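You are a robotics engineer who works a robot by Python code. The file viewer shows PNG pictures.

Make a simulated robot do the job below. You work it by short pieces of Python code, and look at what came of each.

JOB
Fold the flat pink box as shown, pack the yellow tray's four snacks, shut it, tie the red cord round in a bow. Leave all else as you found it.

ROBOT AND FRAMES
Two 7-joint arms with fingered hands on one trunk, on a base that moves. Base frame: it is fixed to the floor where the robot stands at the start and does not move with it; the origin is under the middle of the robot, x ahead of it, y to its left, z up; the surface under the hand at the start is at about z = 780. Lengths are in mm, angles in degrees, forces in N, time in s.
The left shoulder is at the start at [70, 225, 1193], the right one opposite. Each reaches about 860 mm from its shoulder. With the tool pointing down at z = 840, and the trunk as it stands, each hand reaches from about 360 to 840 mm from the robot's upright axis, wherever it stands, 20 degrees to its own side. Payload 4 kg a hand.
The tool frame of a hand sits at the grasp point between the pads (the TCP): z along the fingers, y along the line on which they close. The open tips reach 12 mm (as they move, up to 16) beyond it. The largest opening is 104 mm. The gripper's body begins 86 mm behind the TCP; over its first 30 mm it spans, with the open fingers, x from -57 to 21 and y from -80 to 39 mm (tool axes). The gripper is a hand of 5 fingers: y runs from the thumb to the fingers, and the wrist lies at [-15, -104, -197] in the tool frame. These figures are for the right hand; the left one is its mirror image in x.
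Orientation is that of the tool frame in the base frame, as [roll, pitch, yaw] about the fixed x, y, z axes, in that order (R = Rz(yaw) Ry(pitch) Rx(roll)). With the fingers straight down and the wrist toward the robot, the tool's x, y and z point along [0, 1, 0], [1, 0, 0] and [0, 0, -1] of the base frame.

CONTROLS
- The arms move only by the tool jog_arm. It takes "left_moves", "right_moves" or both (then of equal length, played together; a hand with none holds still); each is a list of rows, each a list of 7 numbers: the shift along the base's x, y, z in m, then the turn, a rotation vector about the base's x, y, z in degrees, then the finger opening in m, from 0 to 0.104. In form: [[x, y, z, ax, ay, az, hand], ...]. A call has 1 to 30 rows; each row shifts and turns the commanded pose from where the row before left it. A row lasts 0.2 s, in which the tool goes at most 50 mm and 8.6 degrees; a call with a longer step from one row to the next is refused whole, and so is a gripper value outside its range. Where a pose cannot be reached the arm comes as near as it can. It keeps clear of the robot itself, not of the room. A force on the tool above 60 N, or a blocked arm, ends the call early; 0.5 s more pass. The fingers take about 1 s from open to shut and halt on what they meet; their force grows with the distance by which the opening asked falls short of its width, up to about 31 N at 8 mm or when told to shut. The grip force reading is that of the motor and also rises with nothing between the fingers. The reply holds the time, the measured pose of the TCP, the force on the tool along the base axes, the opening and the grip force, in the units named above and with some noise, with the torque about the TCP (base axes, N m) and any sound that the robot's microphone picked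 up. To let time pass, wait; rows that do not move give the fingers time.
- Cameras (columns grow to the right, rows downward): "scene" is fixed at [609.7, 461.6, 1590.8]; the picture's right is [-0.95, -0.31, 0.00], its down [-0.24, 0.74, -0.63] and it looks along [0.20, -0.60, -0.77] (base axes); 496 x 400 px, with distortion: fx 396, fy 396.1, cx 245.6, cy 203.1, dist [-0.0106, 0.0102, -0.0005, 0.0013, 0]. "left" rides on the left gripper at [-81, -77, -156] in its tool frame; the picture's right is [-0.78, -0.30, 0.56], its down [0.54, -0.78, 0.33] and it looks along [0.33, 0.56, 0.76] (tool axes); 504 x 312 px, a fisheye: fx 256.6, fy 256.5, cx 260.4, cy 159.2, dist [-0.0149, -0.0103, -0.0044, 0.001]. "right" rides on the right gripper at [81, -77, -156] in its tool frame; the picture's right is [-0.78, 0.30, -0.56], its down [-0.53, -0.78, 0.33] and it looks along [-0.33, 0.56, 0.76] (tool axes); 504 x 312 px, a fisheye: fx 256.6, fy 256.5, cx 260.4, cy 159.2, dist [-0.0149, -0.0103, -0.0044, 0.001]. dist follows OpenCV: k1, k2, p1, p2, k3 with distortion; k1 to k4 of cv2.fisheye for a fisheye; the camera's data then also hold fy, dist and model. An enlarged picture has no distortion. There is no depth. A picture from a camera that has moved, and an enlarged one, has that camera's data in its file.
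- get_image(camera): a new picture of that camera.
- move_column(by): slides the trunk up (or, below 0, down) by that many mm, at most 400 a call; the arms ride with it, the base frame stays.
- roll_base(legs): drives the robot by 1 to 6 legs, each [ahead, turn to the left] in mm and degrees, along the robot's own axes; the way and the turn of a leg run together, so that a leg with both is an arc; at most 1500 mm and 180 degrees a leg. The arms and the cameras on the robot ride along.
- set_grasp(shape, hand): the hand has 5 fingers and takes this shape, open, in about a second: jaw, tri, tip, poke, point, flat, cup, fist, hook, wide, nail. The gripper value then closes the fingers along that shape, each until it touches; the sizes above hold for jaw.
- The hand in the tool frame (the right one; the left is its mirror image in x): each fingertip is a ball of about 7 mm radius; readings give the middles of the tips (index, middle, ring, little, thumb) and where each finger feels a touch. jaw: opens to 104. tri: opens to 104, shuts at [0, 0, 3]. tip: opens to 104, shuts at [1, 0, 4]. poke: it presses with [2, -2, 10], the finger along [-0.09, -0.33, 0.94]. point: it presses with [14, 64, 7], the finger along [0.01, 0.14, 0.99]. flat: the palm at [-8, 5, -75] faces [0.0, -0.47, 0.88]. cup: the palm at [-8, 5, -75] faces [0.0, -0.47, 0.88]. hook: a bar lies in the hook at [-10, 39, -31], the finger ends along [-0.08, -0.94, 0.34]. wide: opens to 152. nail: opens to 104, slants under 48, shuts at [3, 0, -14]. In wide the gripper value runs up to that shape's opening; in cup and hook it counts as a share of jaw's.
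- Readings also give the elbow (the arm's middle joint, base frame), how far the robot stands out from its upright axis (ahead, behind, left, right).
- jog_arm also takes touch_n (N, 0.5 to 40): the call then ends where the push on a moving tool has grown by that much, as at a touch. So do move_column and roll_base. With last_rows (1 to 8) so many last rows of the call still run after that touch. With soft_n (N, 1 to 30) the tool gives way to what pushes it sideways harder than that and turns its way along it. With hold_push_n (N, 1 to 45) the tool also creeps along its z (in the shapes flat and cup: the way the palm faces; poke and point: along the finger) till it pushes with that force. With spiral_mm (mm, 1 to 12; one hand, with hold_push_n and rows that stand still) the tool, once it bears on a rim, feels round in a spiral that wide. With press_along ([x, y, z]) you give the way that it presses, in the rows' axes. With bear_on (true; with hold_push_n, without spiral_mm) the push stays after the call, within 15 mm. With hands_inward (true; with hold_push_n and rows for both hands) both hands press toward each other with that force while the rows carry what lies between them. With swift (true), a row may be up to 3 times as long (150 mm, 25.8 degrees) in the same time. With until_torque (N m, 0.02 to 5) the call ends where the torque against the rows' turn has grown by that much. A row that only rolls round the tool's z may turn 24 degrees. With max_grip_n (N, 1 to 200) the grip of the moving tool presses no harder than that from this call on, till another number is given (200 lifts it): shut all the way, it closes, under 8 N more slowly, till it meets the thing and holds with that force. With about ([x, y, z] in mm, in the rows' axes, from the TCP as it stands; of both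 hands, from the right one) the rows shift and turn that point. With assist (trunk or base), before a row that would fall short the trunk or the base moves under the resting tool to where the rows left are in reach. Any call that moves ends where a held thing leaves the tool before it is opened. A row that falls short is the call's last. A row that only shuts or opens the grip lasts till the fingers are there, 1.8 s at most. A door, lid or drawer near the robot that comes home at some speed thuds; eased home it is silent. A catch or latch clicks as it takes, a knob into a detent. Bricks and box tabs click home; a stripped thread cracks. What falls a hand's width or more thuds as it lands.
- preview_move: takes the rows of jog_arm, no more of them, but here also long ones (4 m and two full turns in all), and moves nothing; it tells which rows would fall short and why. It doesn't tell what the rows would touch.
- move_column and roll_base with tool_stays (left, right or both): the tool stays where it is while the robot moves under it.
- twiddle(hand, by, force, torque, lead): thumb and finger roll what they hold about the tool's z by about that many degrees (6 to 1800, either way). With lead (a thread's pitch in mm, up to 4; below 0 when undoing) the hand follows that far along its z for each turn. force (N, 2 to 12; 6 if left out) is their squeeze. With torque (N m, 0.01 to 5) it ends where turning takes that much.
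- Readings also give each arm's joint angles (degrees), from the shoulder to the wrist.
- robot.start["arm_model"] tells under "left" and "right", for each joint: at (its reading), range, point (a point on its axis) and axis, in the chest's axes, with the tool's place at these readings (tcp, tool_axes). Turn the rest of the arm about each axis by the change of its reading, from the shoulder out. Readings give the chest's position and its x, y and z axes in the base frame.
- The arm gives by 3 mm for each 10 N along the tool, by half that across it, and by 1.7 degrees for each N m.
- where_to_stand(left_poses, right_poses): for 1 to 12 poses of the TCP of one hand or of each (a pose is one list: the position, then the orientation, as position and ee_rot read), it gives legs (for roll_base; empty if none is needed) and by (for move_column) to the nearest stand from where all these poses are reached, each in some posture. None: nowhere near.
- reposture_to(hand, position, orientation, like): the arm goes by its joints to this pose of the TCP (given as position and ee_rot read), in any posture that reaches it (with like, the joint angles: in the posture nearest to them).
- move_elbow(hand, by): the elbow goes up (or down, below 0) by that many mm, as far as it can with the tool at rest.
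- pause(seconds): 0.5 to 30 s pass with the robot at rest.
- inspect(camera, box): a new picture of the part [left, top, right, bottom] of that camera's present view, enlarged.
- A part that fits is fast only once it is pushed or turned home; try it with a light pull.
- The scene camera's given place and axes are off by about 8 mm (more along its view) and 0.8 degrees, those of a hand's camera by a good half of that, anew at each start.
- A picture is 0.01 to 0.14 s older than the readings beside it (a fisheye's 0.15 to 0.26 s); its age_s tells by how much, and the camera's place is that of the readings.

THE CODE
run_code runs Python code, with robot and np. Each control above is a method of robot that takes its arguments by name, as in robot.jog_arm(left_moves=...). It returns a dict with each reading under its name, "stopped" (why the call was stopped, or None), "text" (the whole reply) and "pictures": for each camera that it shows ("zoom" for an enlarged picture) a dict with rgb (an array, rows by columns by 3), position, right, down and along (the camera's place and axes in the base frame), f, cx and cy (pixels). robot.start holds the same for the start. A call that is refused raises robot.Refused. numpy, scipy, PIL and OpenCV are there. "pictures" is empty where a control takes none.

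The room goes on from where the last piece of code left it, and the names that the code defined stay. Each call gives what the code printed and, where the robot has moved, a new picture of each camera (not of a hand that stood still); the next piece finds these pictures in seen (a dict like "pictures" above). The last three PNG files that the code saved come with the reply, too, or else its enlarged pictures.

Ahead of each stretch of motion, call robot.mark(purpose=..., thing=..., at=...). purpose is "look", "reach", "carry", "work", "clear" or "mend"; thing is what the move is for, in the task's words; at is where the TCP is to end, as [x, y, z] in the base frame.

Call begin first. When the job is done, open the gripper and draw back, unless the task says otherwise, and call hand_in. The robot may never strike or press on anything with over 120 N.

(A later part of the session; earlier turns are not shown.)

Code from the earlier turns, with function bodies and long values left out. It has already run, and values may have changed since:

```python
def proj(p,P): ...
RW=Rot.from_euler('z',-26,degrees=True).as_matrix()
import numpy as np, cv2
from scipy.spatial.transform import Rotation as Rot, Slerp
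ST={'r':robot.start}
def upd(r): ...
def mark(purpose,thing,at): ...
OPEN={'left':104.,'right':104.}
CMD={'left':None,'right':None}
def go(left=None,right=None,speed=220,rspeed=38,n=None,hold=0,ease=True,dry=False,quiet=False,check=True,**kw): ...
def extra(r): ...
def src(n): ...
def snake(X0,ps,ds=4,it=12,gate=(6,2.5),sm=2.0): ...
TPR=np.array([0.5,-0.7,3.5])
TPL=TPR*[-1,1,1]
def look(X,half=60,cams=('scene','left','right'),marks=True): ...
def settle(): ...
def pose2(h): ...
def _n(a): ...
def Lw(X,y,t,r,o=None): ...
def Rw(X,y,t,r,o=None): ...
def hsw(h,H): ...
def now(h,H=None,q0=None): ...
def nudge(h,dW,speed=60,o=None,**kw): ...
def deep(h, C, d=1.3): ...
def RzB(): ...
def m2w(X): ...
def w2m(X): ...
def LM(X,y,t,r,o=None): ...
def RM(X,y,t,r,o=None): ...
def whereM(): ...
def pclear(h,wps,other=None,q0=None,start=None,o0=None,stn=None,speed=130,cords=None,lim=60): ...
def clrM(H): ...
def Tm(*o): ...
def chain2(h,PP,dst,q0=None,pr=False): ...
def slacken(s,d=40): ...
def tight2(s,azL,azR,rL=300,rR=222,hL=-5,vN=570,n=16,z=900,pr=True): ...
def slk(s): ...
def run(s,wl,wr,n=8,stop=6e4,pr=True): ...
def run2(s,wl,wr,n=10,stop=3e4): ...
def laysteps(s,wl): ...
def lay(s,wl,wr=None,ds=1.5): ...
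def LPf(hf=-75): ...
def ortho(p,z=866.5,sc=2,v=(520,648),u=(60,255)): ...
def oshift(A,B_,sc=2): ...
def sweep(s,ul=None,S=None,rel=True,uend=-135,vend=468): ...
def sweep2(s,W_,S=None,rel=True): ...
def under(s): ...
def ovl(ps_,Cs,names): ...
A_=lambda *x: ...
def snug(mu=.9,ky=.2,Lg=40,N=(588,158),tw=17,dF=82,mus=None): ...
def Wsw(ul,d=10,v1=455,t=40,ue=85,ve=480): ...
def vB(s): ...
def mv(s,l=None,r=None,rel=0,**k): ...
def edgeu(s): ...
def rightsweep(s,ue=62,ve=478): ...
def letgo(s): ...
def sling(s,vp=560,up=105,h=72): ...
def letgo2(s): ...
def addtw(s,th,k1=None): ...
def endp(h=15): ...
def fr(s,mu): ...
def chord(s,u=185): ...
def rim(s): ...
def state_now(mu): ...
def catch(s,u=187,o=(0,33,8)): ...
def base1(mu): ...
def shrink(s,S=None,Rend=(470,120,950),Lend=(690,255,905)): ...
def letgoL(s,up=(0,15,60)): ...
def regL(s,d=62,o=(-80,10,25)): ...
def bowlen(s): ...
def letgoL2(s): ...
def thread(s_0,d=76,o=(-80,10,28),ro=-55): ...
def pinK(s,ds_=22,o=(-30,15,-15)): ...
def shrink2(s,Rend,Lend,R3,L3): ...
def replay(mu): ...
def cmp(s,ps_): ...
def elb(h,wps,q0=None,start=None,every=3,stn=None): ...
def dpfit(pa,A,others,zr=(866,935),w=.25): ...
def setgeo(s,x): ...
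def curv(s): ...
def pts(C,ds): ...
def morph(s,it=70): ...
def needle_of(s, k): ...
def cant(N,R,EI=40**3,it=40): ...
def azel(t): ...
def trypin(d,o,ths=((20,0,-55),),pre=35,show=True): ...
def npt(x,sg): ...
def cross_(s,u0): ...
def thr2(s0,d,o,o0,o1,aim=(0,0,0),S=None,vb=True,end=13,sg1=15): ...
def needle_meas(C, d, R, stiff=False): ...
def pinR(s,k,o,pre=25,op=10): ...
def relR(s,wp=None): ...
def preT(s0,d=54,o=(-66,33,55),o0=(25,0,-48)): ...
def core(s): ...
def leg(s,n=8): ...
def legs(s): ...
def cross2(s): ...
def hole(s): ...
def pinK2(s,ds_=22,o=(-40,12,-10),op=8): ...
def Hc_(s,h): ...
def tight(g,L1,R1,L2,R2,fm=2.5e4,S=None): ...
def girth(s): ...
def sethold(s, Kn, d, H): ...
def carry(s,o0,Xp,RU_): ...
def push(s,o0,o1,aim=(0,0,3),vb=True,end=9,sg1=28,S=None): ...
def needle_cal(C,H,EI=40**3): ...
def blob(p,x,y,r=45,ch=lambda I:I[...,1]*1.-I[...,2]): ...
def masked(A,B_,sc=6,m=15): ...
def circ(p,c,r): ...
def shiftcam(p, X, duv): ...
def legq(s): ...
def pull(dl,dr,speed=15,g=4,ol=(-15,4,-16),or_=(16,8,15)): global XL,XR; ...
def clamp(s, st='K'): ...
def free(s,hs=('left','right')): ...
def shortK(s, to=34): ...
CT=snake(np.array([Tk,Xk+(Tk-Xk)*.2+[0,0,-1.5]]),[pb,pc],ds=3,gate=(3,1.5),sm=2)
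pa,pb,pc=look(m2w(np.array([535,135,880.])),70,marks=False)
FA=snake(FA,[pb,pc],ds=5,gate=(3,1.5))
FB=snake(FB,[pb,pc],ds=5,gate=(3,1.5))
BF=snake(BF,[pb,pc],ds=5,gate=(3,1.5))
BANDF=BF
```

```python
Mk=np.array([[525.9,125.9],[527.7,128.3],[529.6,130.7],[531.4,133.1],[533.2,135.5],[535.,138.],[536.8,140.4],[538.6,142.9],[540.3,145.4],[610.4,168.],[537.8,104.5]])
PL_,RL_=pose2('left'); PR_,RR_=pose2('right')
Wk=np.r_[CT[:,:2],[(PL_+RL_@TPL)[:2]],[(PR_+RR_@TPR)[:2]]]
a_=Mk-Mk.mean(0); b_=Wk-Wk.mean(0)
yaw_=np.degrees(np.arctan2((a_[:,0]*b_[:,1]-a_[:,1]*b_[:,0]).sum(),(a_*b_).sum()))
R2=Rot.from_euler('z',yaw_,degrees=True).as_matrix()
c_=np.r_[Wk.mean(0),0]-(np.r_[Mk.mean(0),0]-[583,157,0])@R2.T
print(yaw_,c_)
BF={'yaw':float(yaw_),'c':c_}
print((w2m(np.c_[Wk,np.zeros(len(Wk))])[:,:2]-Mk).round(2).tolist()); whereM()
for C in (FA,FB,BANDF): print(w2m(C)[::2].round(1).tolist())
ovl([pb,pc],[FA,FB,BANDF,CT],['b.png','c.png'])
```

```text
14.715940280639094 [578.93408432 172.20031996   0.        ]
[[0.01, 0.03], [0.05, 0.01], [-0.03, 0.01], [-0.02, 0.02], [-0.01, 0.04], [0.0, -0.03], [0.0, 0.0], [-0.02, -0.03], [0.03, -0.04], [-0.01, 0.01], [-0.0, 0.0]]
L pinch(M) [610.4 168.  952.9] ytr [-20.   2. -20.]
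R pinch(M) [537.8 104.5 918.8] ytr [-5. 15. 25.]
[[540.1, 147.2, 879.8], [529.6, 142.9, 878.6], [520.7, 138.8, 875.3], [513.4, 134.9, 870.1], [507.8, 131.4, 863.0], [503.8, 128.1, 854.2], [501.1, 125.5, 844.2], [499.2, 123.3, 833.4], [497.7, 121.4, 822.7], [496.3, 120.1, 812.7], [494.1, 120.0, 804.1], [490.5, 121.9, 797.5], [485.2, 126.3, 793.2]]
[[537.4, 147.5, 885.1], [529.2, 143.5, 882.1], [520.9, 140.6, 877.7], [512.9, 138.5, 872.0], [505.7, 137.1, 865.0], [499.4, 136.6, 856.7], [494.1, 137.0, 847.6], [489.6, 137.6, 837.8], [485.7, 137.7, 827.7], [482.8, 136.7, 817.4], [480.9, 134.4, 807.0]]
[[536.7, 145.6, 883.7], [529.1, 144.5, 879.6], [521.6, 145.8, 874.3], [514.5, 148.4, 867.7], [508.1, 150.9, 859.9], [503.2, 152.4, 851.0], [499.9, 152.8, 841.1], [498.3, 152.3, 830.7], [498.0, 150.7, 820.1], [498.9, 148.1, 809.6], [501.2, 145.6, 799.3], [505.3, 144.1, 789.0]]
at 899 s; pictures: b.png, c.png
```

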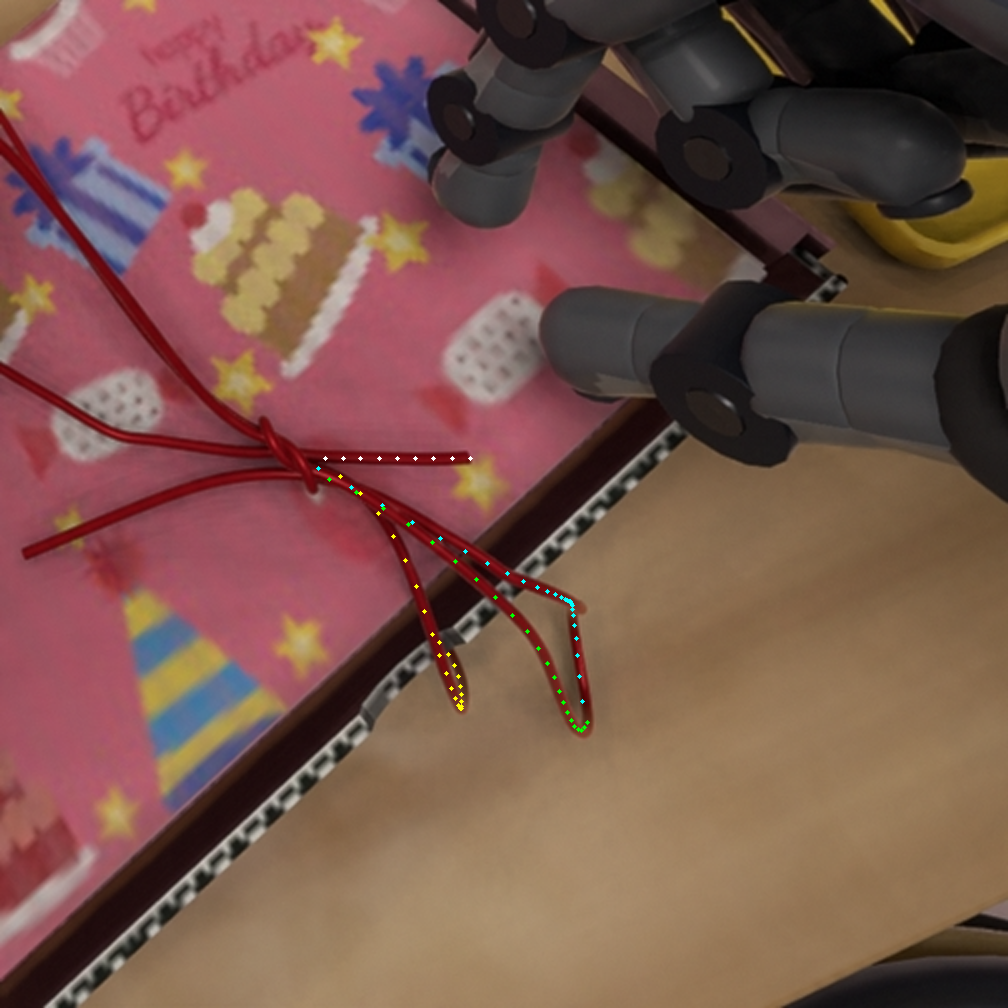

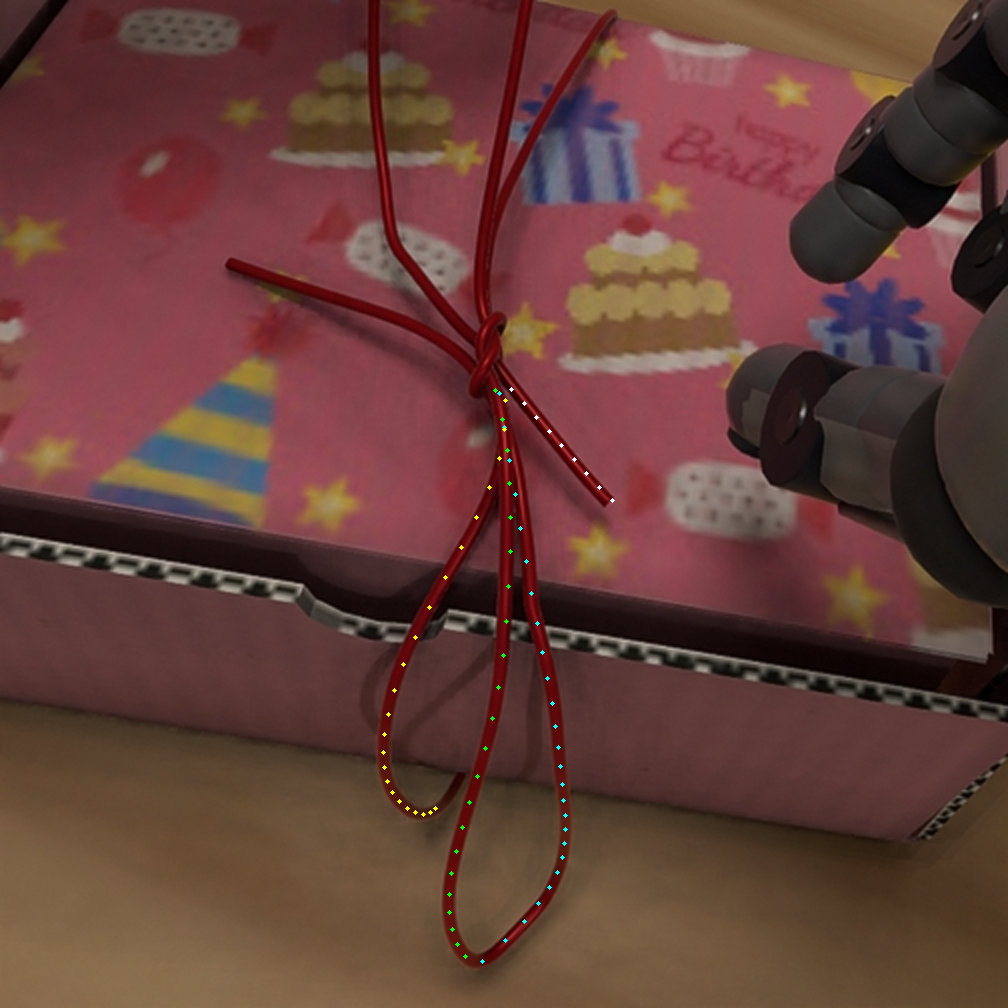

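```python
XLn=np.array([606.,168,961.])
for o_ in [(-15,5,15),(-20,5,20),(-15,10,20),(-25,8,20),(-15,0,20),(-15,14,20)]:
    H=Rw([531,132,882.],*o_,10); print(o_,clrM({'left':Lw(XLn,-20,2,-20,0),'right':H}))
    n,X,r=hsw('right',H); 
    for nm in set(n):
        ii=[i for i,x in enumerate(n) if x==nm]; z=(X[ii,2]-r[ii]).min()
        if z<890: print('   ',nm,round(z,1),end='')
    print(); print('   y',H[1][:,1].round(2),'z',H[1][:,2].round(2))
o_=(-15,8,20); H=Rw([531,132,882.],*o_,10); Xpre=np.array([531,132,882.])-H[1][:,2]*16
print(Xpre)
print(pclear('right',[RM(Xpre,*o_,10),RM([531,132,882.],*o_,10),RM([513,108,882.],*o_,0)],other=now('left')))
print(pclear('left',[LM(XLn,-20,2,-20)],other=now('right')))
```

```text
(-15, 5, 15) {'lbox': (87.8, 'thumb'), 'ltable': (173.8, 'thumb'), 'ltray': (239.3, 'index'), 'rbox': (8.0, 'thumb'), 'rtable': (94.0, 'thumb'), 'rtray': (135.0, 'little'), 'ff': (55.4, 'thumb/index'), 'hh': (65.2, 'cam/cam')}
    thumb 874.0    index 875.9
   y [ 0.96 -0.28  0.08] z [ 0.15  0.23 -0.96]
(-20, 5, 20) {'lbox': (87.8, 'thumb'), 'ltable': (173.8, 'thumb'), 'ltray': (239.3, 'index'), 'rbox': (8.0, 'thumb'), 'rtable': (94.0, 'thumb'), 'rtray': (129.0, 'little'), 'ff': (63.3, 'thumb/index'), 'hh': (61.6, 'cam/cam')}
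    thumb 874.0    index 876.1
   y [ 0.93 -0.37  0.08] z [ 0.2   0.29 -0.94]
(-15, 10, 20) {'lbox': (87.8, 'thumb'), 'ltable': (173.8, 'thumb'), 'ltray': (239.3, 'index'), 'rbox': (7.0, 'thumb'), 'rtable': (93.0, 'thumb'), 'rtray': (129.9, 'little'), 'ff': (63.6, 'thumb/index'), 'hh': (75.7, 'thumb/palm')}
    thumb 873.0    index 877.2
   y [ 0.94 -0.31  0.16] z [ 0.25  0.28 -0.93]
(-25, 8, 20) {'lbox': (87.8, 'thumb'), 'ltable': (173.8, 'thumb'), 'ltray': (239.3, 'index'), 'rbox': (7.4, 'thumb'), 'rtable': (93.4, 'thumb'), 'rtray': (129.4, 'little'), 'ff': (66.7, 'thumb/index'), 'hh': (66.8, 'cuff/cam')}
    thumb 873.4    index 876.8
   y [ 0.88 -0.46  0.13] z [ 0.27  0.25 -0.93]
(-15, 0, 20) {'lbox': (87.8, 'thumb'), 'ltable': (173.8, 'thumb'), 'ltray': (239.3, 'index'), 'rbox': (9.0, 'thumb'), 'rtable': (95.0, 'thumb'), 'rtray': (128.7, 'little'), 'ff': (58.4, 'thumb/index'), 'hh': (49.9, 'cam/cam')}
    thumb 875.0    index 875.1
   y [ 0.97 -0.26  0.  ] z [ 0.09  0.33 -0.94]
(-15, 14, 20) {'lbox': (87.8, 'thumb'), 'ltable': (173.8, 'thumb'), 'ltray': (239.3, 'index'), 'rbox': (6.2, 'thumb'), 'rtable': (92.2, 'thumb'), 'rtray': (130.0, 'little'), 'ff': (65.9, 'thumb/index'), 'hh': (79.1, 'thumb/palm')}
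    thumb 872.2    index 878.0
   y [ 0.92 -0.33  0.23] z [ 0.32  0.26 -0.91]
[527.44654822 127.34191455 896.88876155]
({'box': (8, 'thumb')}, array([ 41.,  32., -75., 117.,   2., -82., 102.]), array([ 392., -280., 1030.]))
({}, array([ 51.,  26., -53.,  94.,  49., -64.,  38.]), array([ 243.,  444., 1063.]))
at 899 s; pictures: none, as the robot has not moved
```

```python
oR=(-15,3,20); H=Rw([531,132,882.],*oR,10); Xpre=np.array([531,132,882.])-H[1][:,2]*17
mark('reach','red cord, short tail',RM(Xpre,*oR,10)[0])
go([LM(XLn,-20,2,-20)],[RM(Xpre,*oR,10)],speed=40,rspeed=20,max_grip_n=4)
settle(); whereM()
pa,pb,pc=look(m2w(np.array([533,135,885.])),45,marks=False)
```

```text
L [598.6 189.7 964. ] ytr [ -5.    1.9 -19.9] F [ 0.5  0.1 -0.1] w 1.1 g 4.2 el [ 243  445 1064] q [ 51  26 -53  94  49 -64  39]
R [534.9 128.7 900. ] ytr [-0.3  2.9 20.1] F [-1.  -0.4  0.5] w 9.9 g 0.1 el [ 408 -257 1043] q [ 46  29 -73 114  12 -82  99]
L pinch(M) [604.8 168.1 960.7] ytr [-20.   2. -20.]
R pinch(M) [528.8 127.6 897.2] ytr [-15.   3.  20.]
at 901 s; pictures: scene, right, left, a.png, b.png, c.png
```

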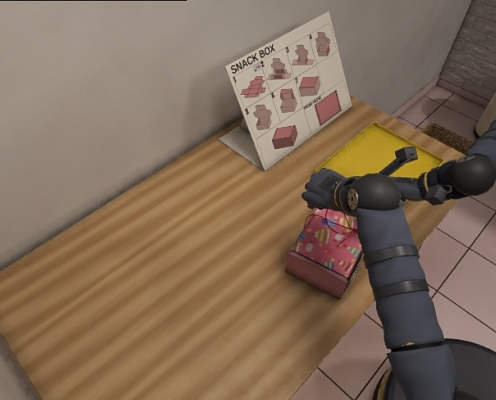

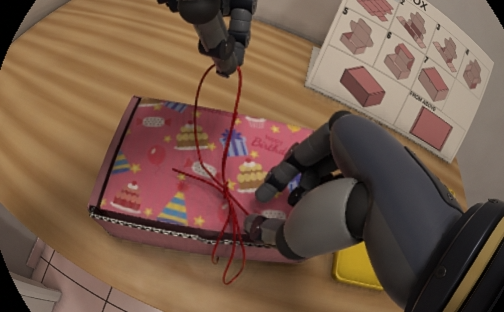

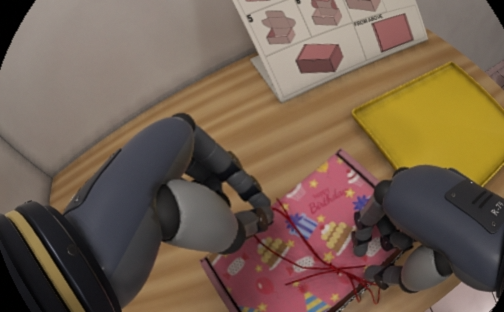

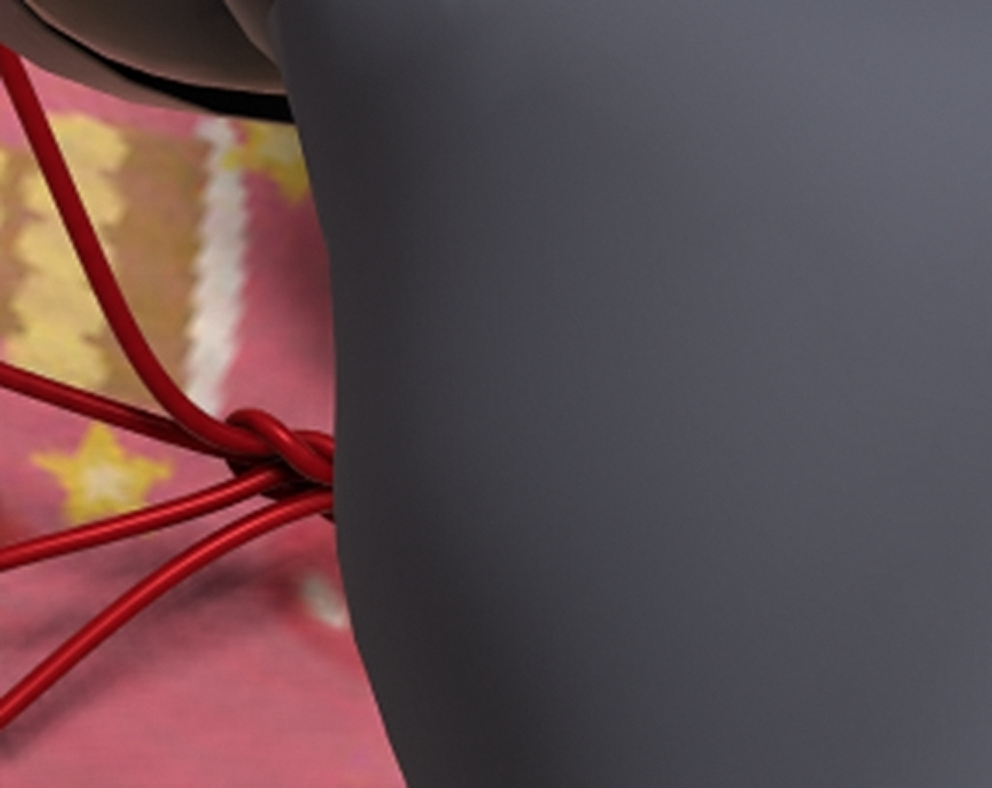

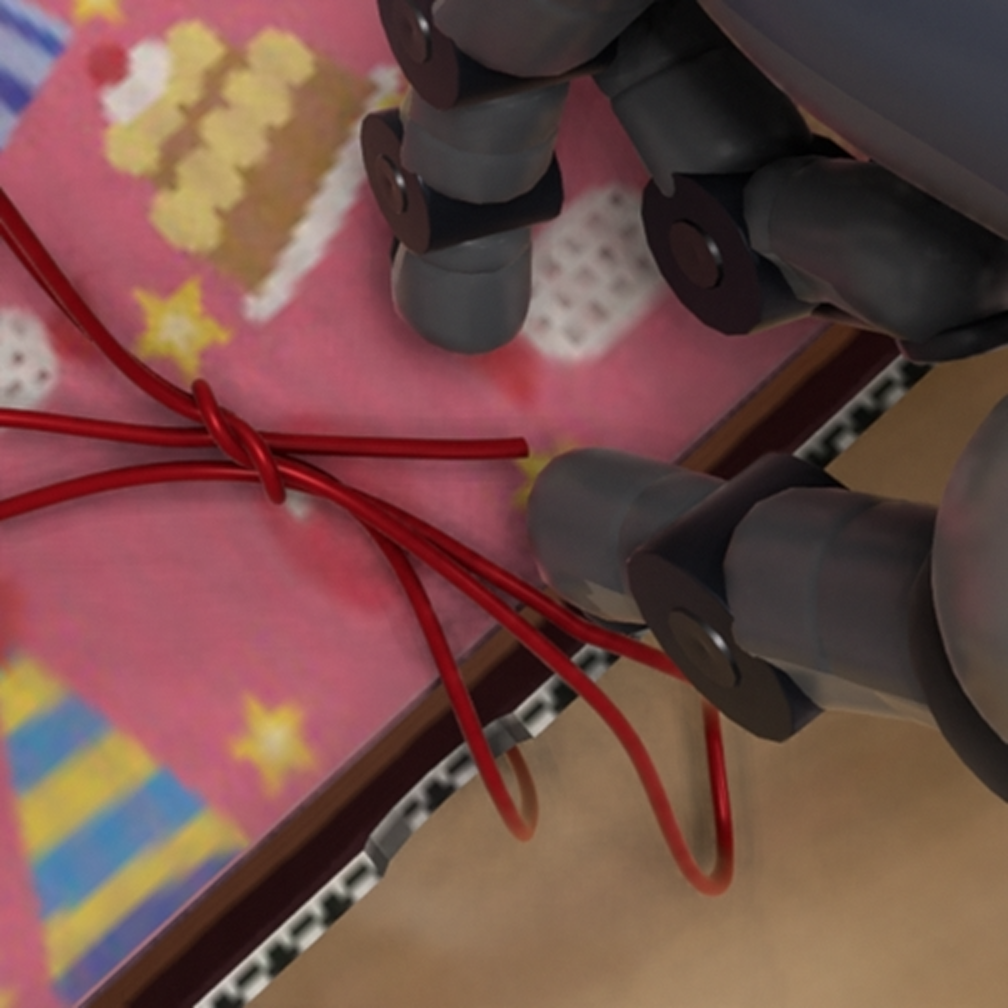

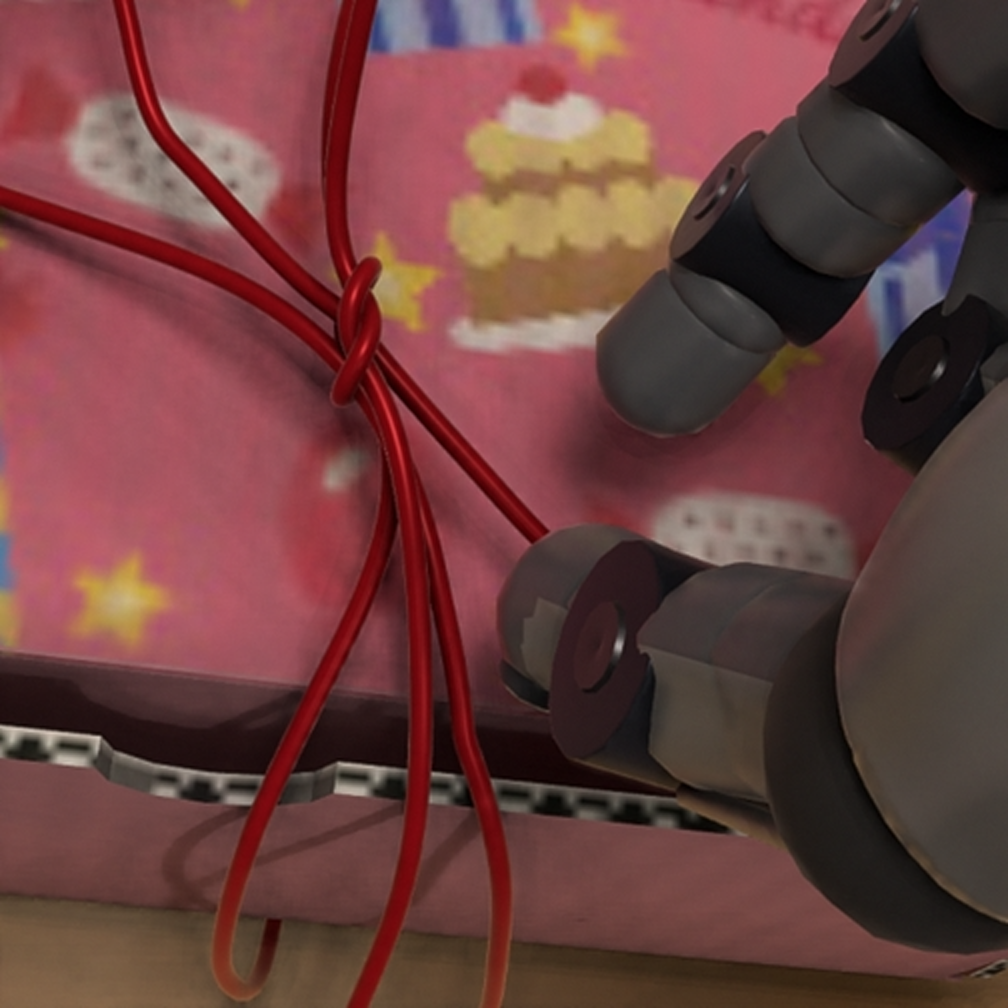

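```python
C0=dpfit(pb,[(526,447),(450,448),(380,447),(320,444),(280,442)],[(pc,[(385,355),(420,402),(470,458),(510,502),(547,538),(575,566)])],zr=(868,900))
CT=snake(C0,[pb,pc],ds=3,gate=(2.5,1.2))
print(w2m(CT).round(1).tolist())
F1=dpfit(pc,[(405,460),(425,510),(442,600),(455,690),(470,760),(490,820),(500,900)],[(pb,[(370,505),(430,540),(490,575),(540,603),(590,635),(640,655),(690,675)])],zr=(840,900))
F1=snake(F1,[pb,pc],ds=4,gate=(2,1.2)); print(w2m(F1).round(1).tolist())
off=deep('right',CT,d=1.0); print(off, RzB().T@off)
ovl([pb,pc],[CT,F1],['b.png','c.png'])
f=np.array(ST['r']['right_fingertips']); P,R=pose2('right'); print(f[0],f[4],w2m(P+R@f[0]).round(1),w2m(P+R@f[4]).round(1),TPR)
```

```text
len 26 seen [10  8] of 10 rms [0.05 0.11]
[[527.0, 127.7, 877.8], [528.7, 130.2, 878.8], [530.3, 132.6, 879.8], [532.0, 134.9, 880.7], [533.7, 137.3, 881.5], [535.4, 139.5, 882.3], [537.1, 141.8, 883.1], [538.8, 143.9, 883.8], [540.5, 146.0, 884.4], [542.3, 147.9, 885.0]]
len 47 seen [12 12] of 12 rms [0.18 0.15]
[[532.5, 146.3, 888.0], [528.9, 144.5, 886.5], [525.4, 142.8, 884.7], [522.1, 141.1, 882.6], [519.0, 139.6, 880.3], [516.2, 138.1, 877.8], [513.5, 136.6, 875.0], [511.1, 135.1, 871.9], [508.9, 133.6, 868.7], [507.0, 132.1, 865.3], [505.2, 130.6, 861.6], [503.6, 129.1, 857.8]]
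right cord at tool offset [-0.8 -0.6 18. ] s 6 dir [0.94 0.33 0.04] W [  0.4   5.5 -17.1]
[  0.48275499   5.77866828 -18.07753972] [  1.93485722   5.46647848 -18.07753972]
[ 1.  11.7  4.8] [ -0.3 -13.5   3. ] [541.  125.  896.8] [516.2 130.2 896.7] [ 0.5 -0.7  3.5]
at 901 s; pictures: b.png, c.png
```

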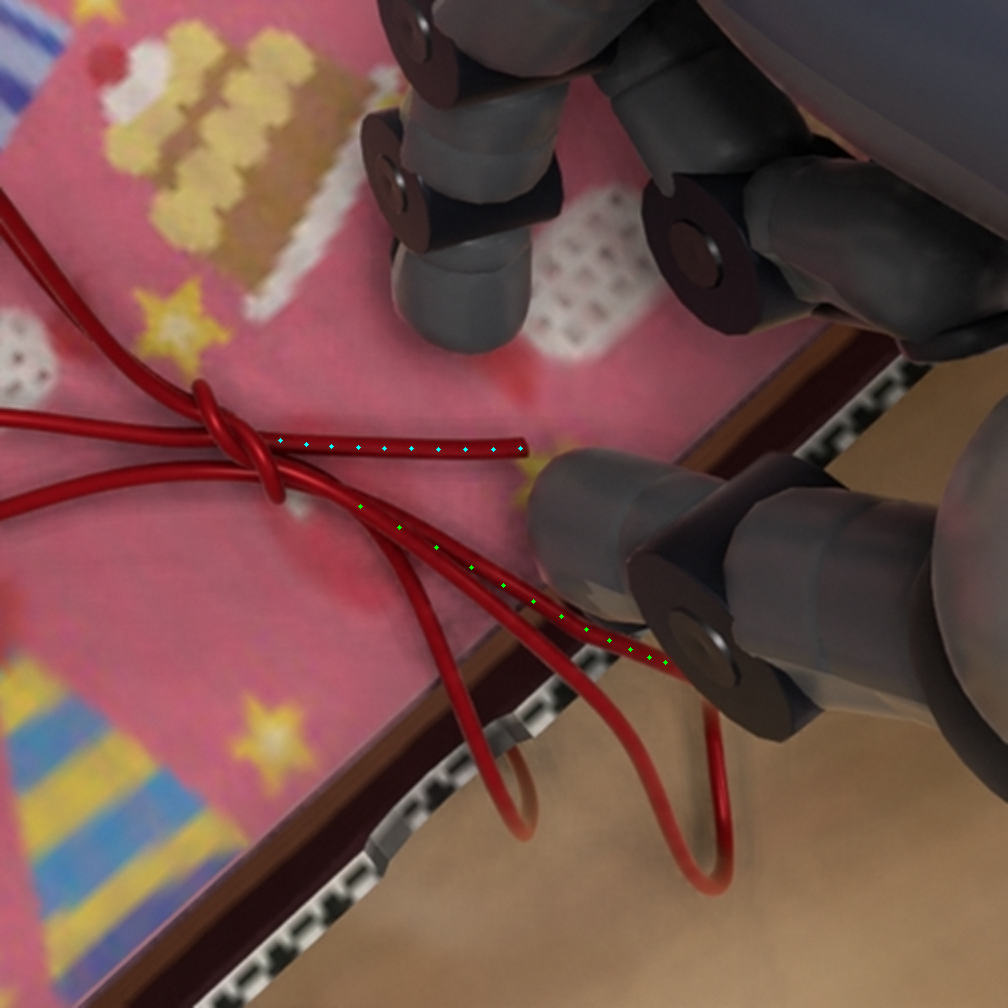

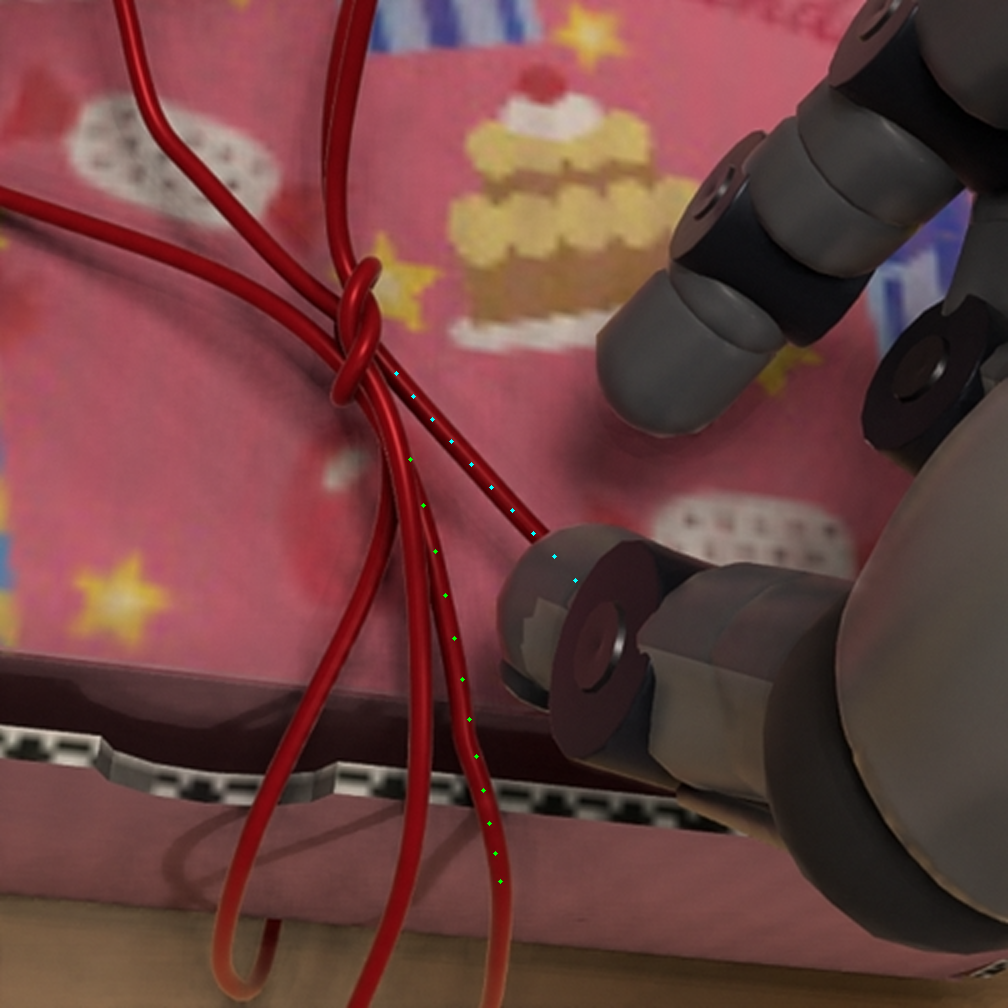

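```python
mark('reach','red cord, short tail',RM([532.8,133.2,879.4],*oR,10)[0])
go(None,[RM([528.3,125.5,882.],*oR,10),RM([532.6,133.2,879.4],*oR,10)],speed=30,rspeed=10,max_grip_n=4)
settle(); whereM()
pa,pb,pc=look(m2w(np.array([533,135,882.])),35,marks=False)
```

```text
R [537.3 133.  883.2] ytr [-0.4  2.7 19.8] F [ 0.4 -0.1  0.3] w 9.9 g 0.0 el [ 406 -256 1038] q [ 45  28 -73 111  10 -80  99]
L pinch(M) [604.8 168.1 960.7] ytr [-20.   2. -20.]
R pinch(M) [532.3 131.3 879.2] ytr [-15.   3.  20.]
at 903 s; pictures: scene, right, a.png, b.png, c.png
```

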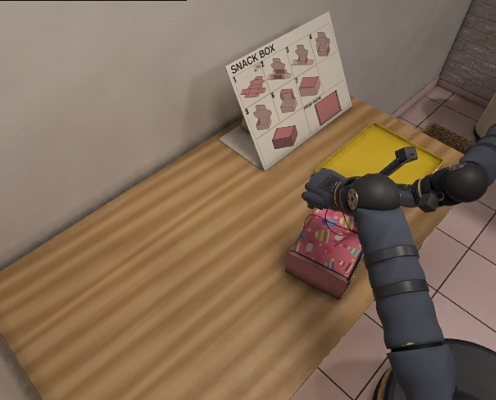

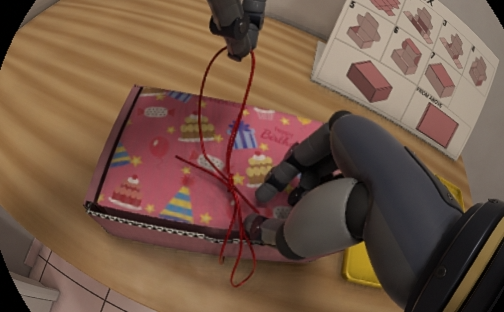

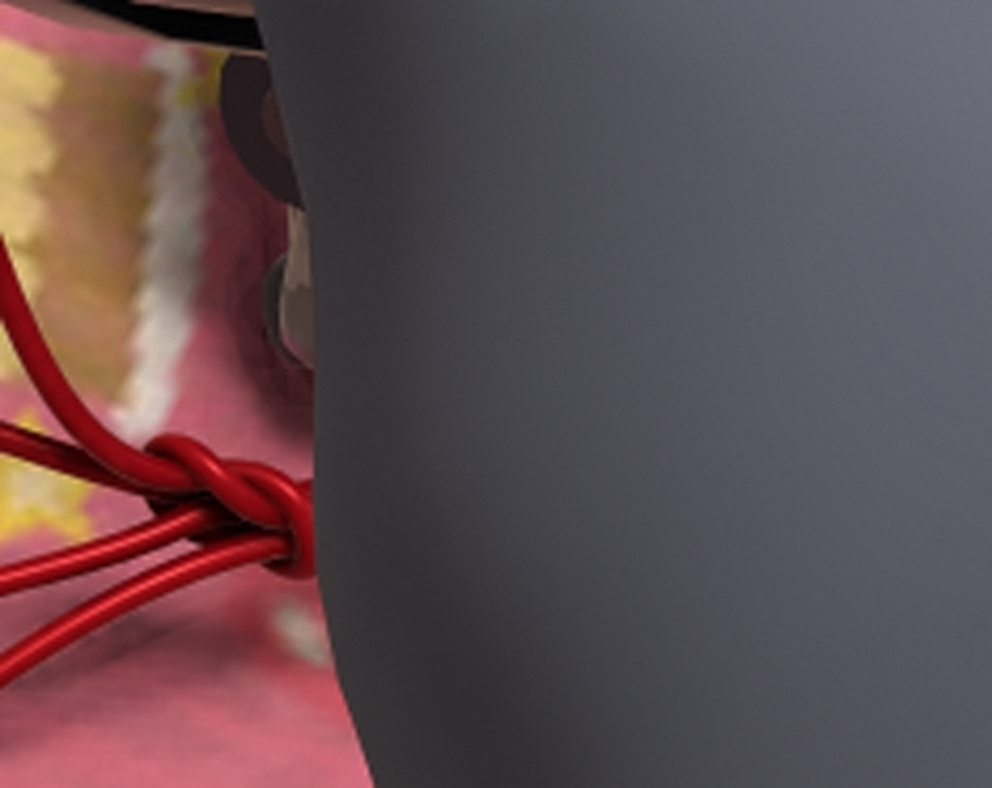

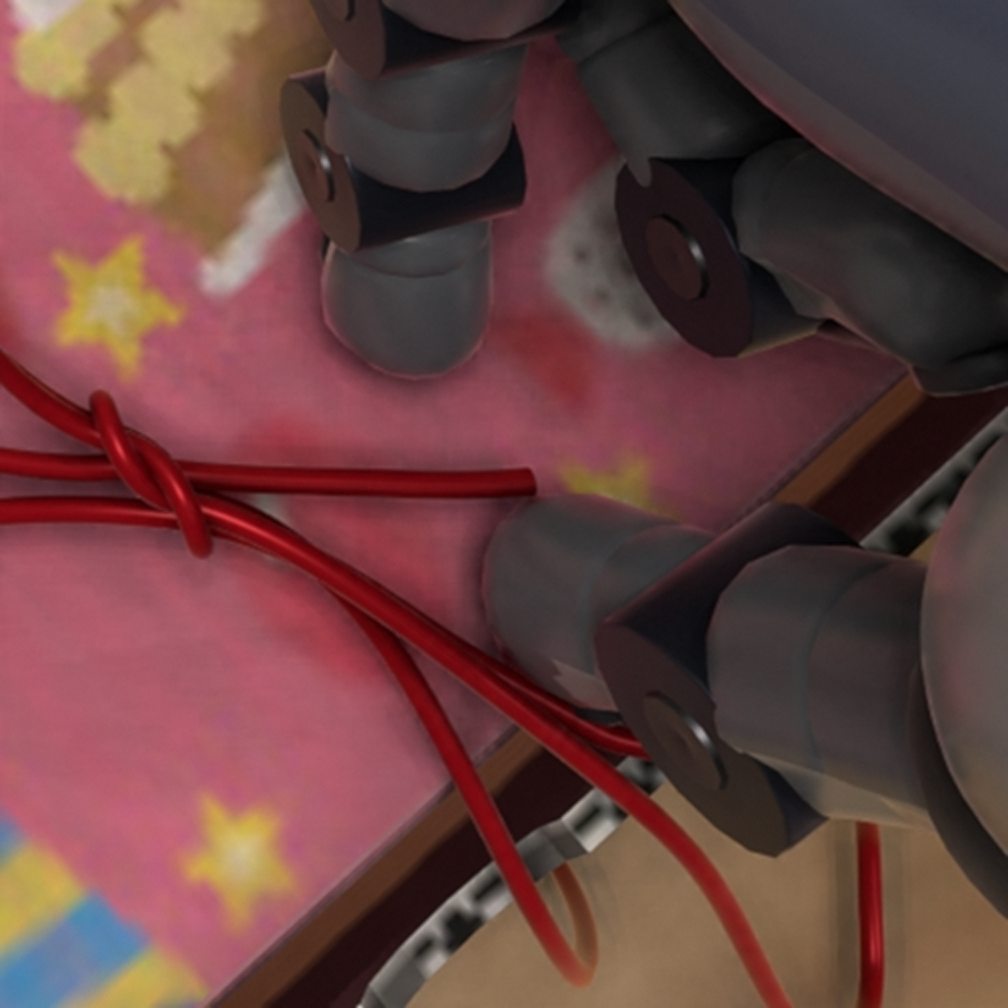

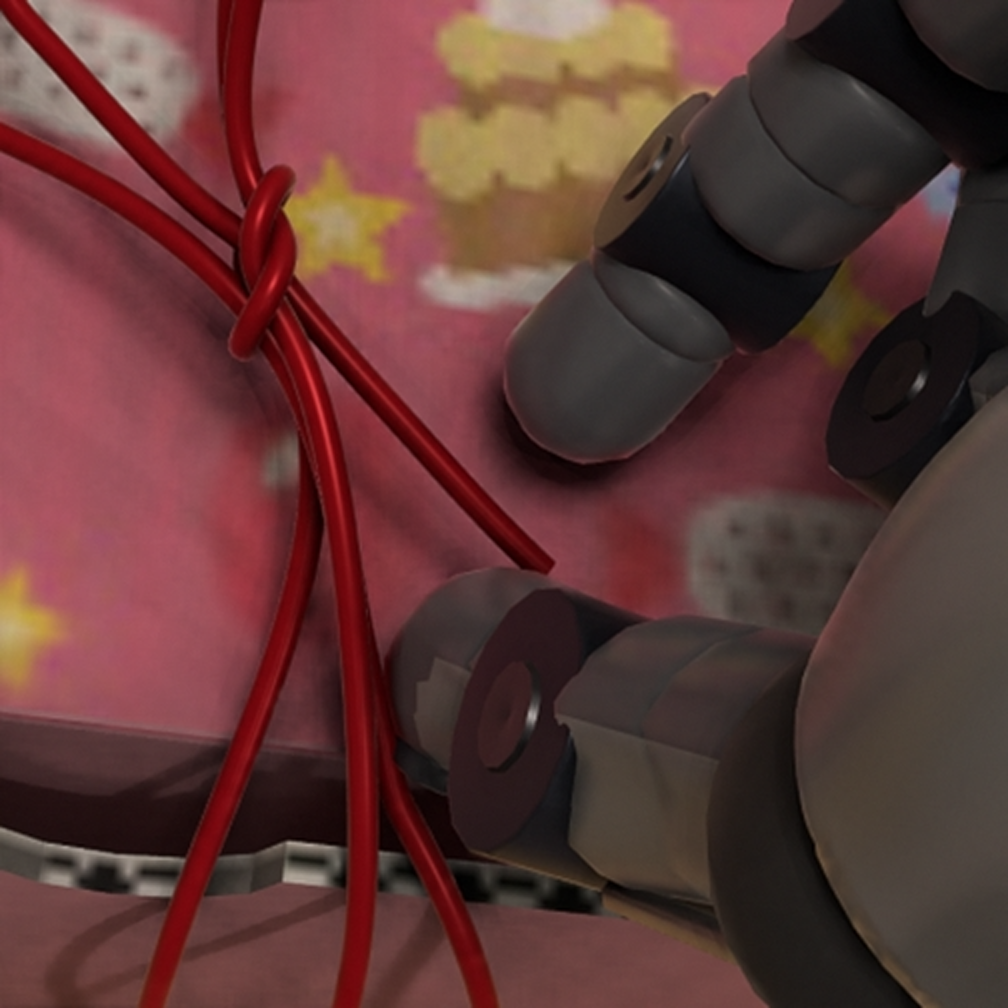

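```python
tip=Tm((pb,534,482),(pc,546,568))
C0=dpfit(pb,[(533,482),(450,484),(370,483),(290,480),(215,477)],[(pc,[(298,298),(340,352),(390,408),(450,472),(500,522),(546,568)])],zr=(868,900))
CT=snake(C0,[pb,pc],ds=3,gate=(2.5,1.2))
print(w2m(CT).round(1).tolist())
off=deep('right',CT,d=1.0); print(off, RzB().T@off)
f=np.array(ST['r']['right_fingertips']); P,R=pose2('right'); ti,tt=P+R@f[0],P+R@f[4]
print(w2m(ti).round(1),w2m(tt).round(1))
for p in (pb,pc): print((proj(p,np.array([ti,tt,P+R@TPR]))+.5)*2, 7*p['f']*2/_n(np.array([ti,tt])-p['position']))
print(Tm((pb,408,297),(pc,590,383)),Tm((pb,572,583),(pc,488,662)))
```

```text
[528. 132. 881.] [0.3 0.3]
len 25 seen [9 9] of 9 rms [0.11 0.11]
[[527.7, 131.5, 881.4], [529.4, 133.9, 881.5], [531.2, 136.4, 881.6], [533.0, 138.9, 881.8], [535.0, 141.3, 882.0], [537.0, 143.8, 882.3], [539.0, 146.2, 882.7], [541.2, 148.7, 883.0], [543.4, 151.2, 883.4]]
right cord at tool offset [ 0.7 -3.9 -2.6] s 1 dir [0.89 0.32 0.31] W [-4.  -0.1  2.5]
[-3.99352645 -0.07857419  1.49560437] [-3.88248724  0.93846696  1.49560437]
[544.5 128.8 878.6] [519.7 134.  878.8]
[[395.839928   294.80374219]
 [589.06256372 593.97317832]
 [488.20363805 436.35458879]] [70.49204217 71.05686216]
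[[584.18511448 380.18720313]
 [508.29865566 685.80175629]
 [550.07422251 522.45509252]] [90.25371952 95.60483367]
[544. 128. 880.] [0.2 0.2]
[521. 135. 879.] [0.6 0.6]
[548.08248709 134.60675738 879.851871  ] [524.70497291 135.14671754 878.63296753]
at 903 s; pictures: none, as the robot has not moved
```

```python
nudge('right',RzB()@np.array([3.8,6.0,1.4]),speed=25,max_grip_n=4); whereM()
pa,pb,pc=look(m2w(np.array([535,137,882.])),35,cams=('scene','left','right'),marks=False)
```

```text
L pinch(M) [604.8 168.1 960.7] ytr [-20.   2. -20.]
R pinch(M) [536.  138.2 880.1] ytr [-15.   3.  20.]
at 904 s; pictures: scene, right, a.png, b.png, c.png
```

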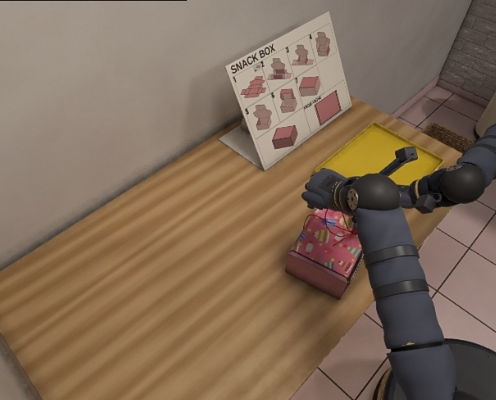

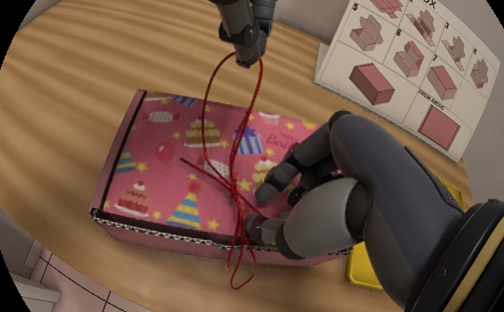

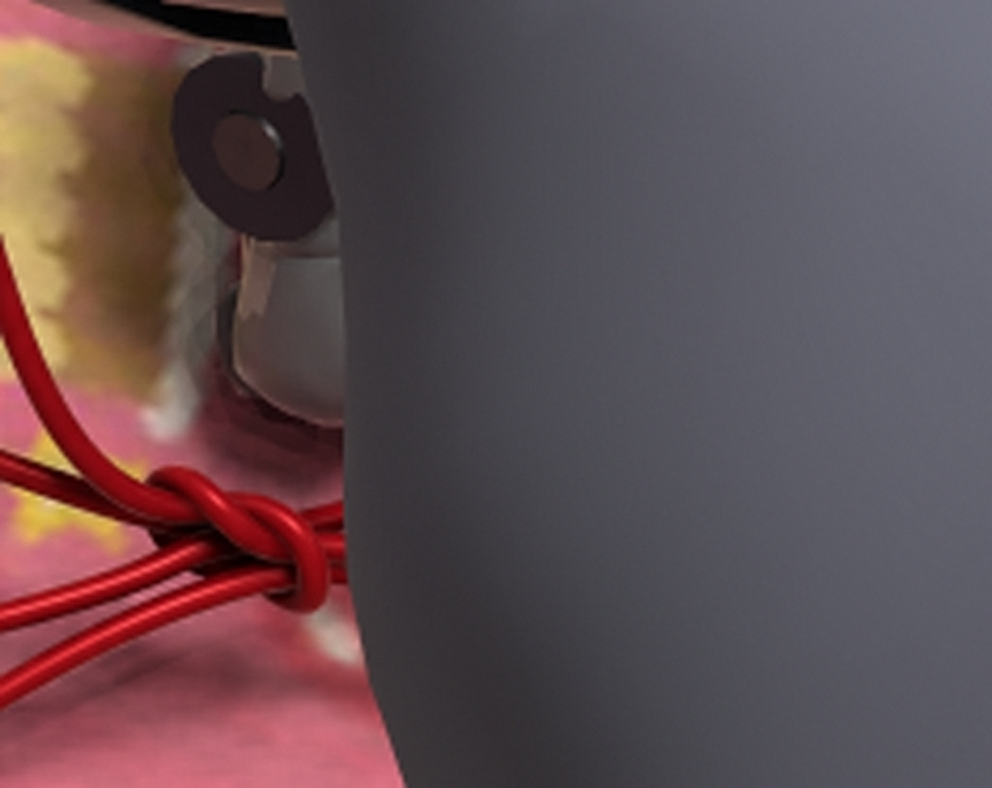

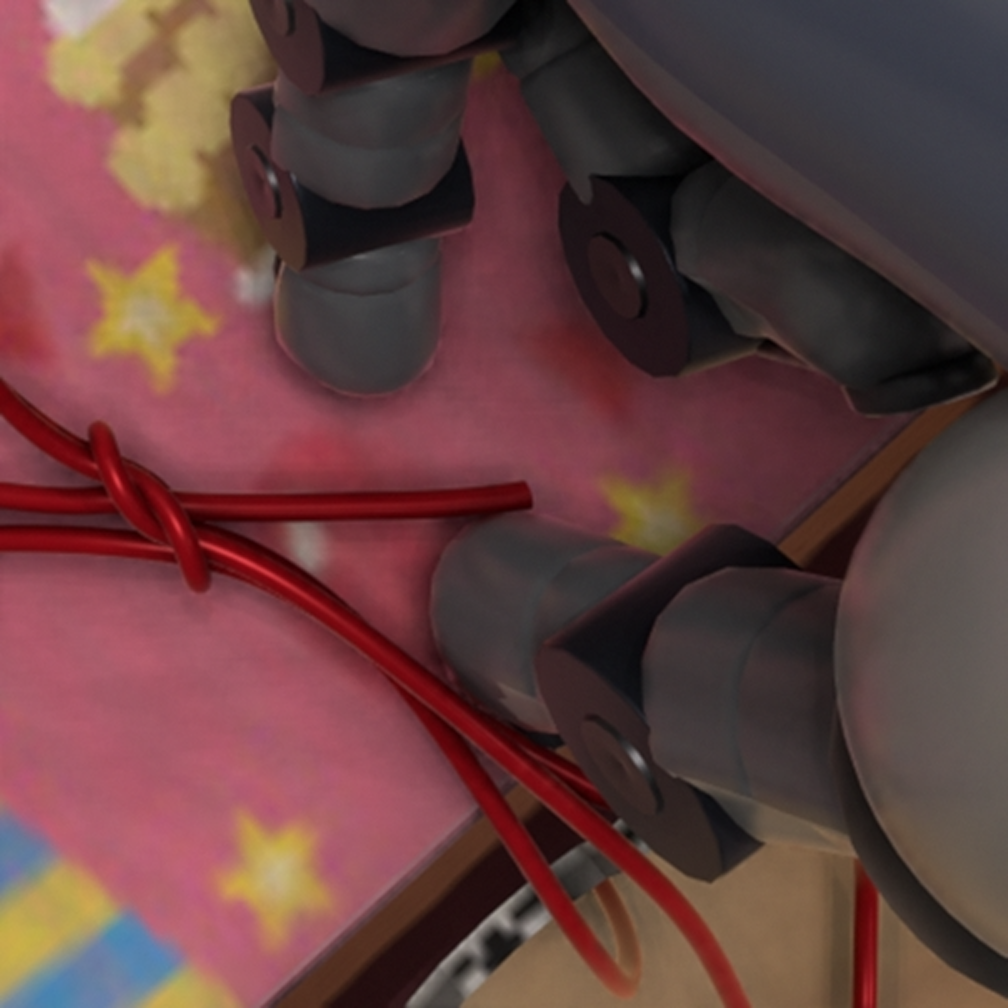

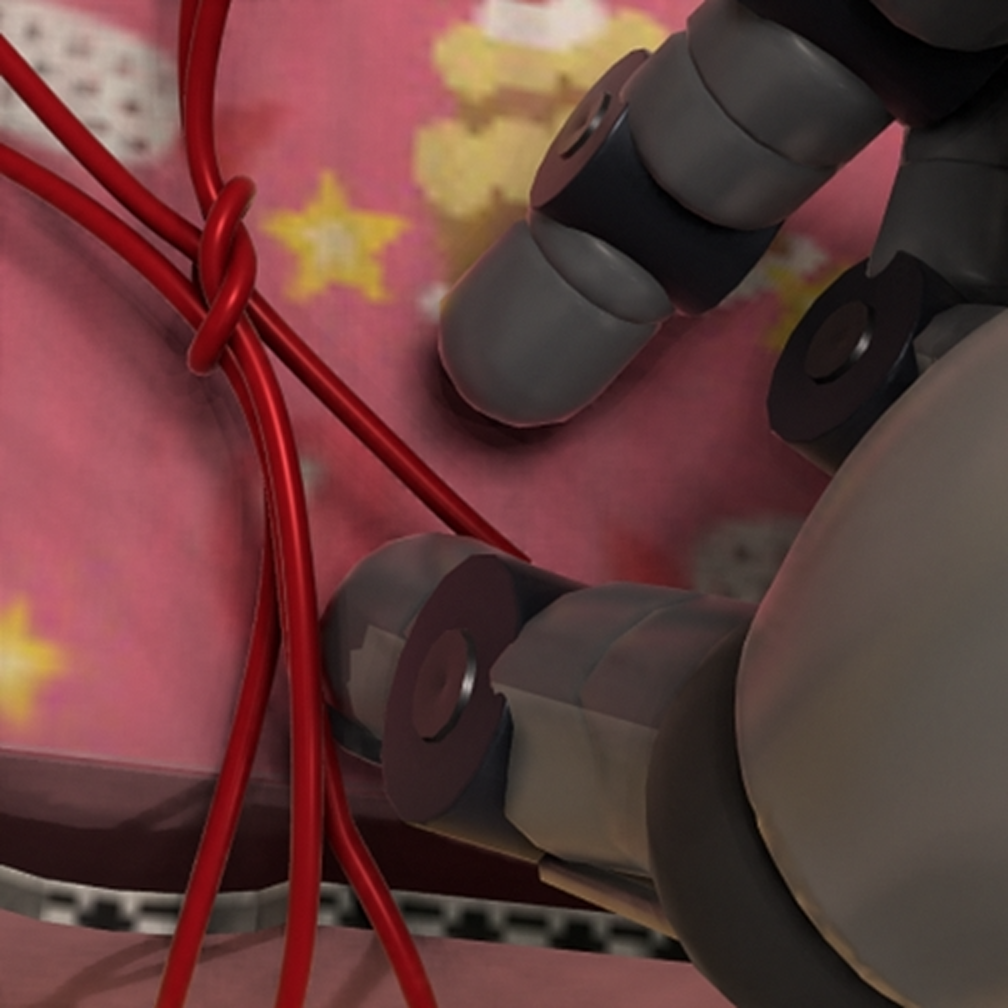

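```python
C0=dpfit(pb,[(530,495),(450,502),(370,506),(290,507),(210,507)],[(pc,[(258,315),(310,366),(370,422),(430,480),(480,526),(525,566)])],zr=(868,900))
CT=snake(C0,[pb,pc],ds=3,gate=(2.5,1.2))
print(w2m(CT).round(1).tolist())
off=deep('right',CT,d=1.0); print(off, RzB().T@off)
f=np.array(ST['r']['right_fingertips']); P,R=pose2('right'); ti,tt=P+R@f[0],P+R@f[4]
print(w2m(ti).round(1),w2m(tt).round(1))
print(Tm((pb,358,315),(pc,525,345)),Tm((pb,520,600),(pc,420,628)))
```

```text
len 25 seen [9 9] of 9 rms [0.04 0.17]
[[529.8, 134.5, 881.6], [531.3, 137.0, 881.7], [533.0, 139.5, 881.8], [534.7, 142.0, 881.9], [536.5, 144.5, 882.2], [538.3, 147.0, 882.4], [540.1, 149.6, 882.7], [542.0, 152.3, 883.0], [543.8, 155.1, 883.3]]
right cord at tool offset [ 0.7 -3.2 -1.9] s 6 dir [0.91 0.3  0.29] W [-3.3  0.1  1.9]
[-3.28811302  0.17180952  0.91755368] [-3.13660917  1.00144329  0.91755368]
[548.2 135.6 879.5] [523.5 140.8 879.7]
[548. 135. 880.] [0.3 0.3]
[525. 141. 878.] [0.9 0.9]
[550.48574212 141.87672431 879.65252266] [527.31780707 142.21239891 877.6134882 ]
at 904 s; pictures: none, as the robot has not moved
```

```python
d_=RW@(RzB()@np.array([-0.6,0.8,1.2]))/1000
r=upd(robot.jog_arm(right_moves=[[*d_,0,0,0,0.007],[0,0,0,0,0,0,0.003],[0,0,0,0,0,0,0],[0,0,0,0,0,0,0]],max_grip_n=4)); extra(r); OPEN['right']=0; CMD['right']=None; settle(); whereM()
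f=np.array(ST['r']['right_fingertips']); print(ST['r']['right_gripper_width'],ST['r']['right_grasp_force'],f[0],f[4],_n(f[0]-f[4]))
pa,pb,pc=look(m2w(np.array([535,137,882.])),35,cams=('scene','left','right'),marks=False)
```

```text
>>  Lmean [ 0.16 -0.03 -0.15] | Rmean [-0.13 -0.16  0.21]
L pinch(M) [604.8 168.2 960.7] ytr [-20.   2. -20.]
R pinch(M) [535.3 138.3 882. ] ytr [-15.   3.  20.]
0.1 3.5 [2.2 3.9 4.5] [ 0.1 -5.6  2.7] 9.894442884771228
at 907 s; pictures: scene, right, a.png, b.png, c.png
```

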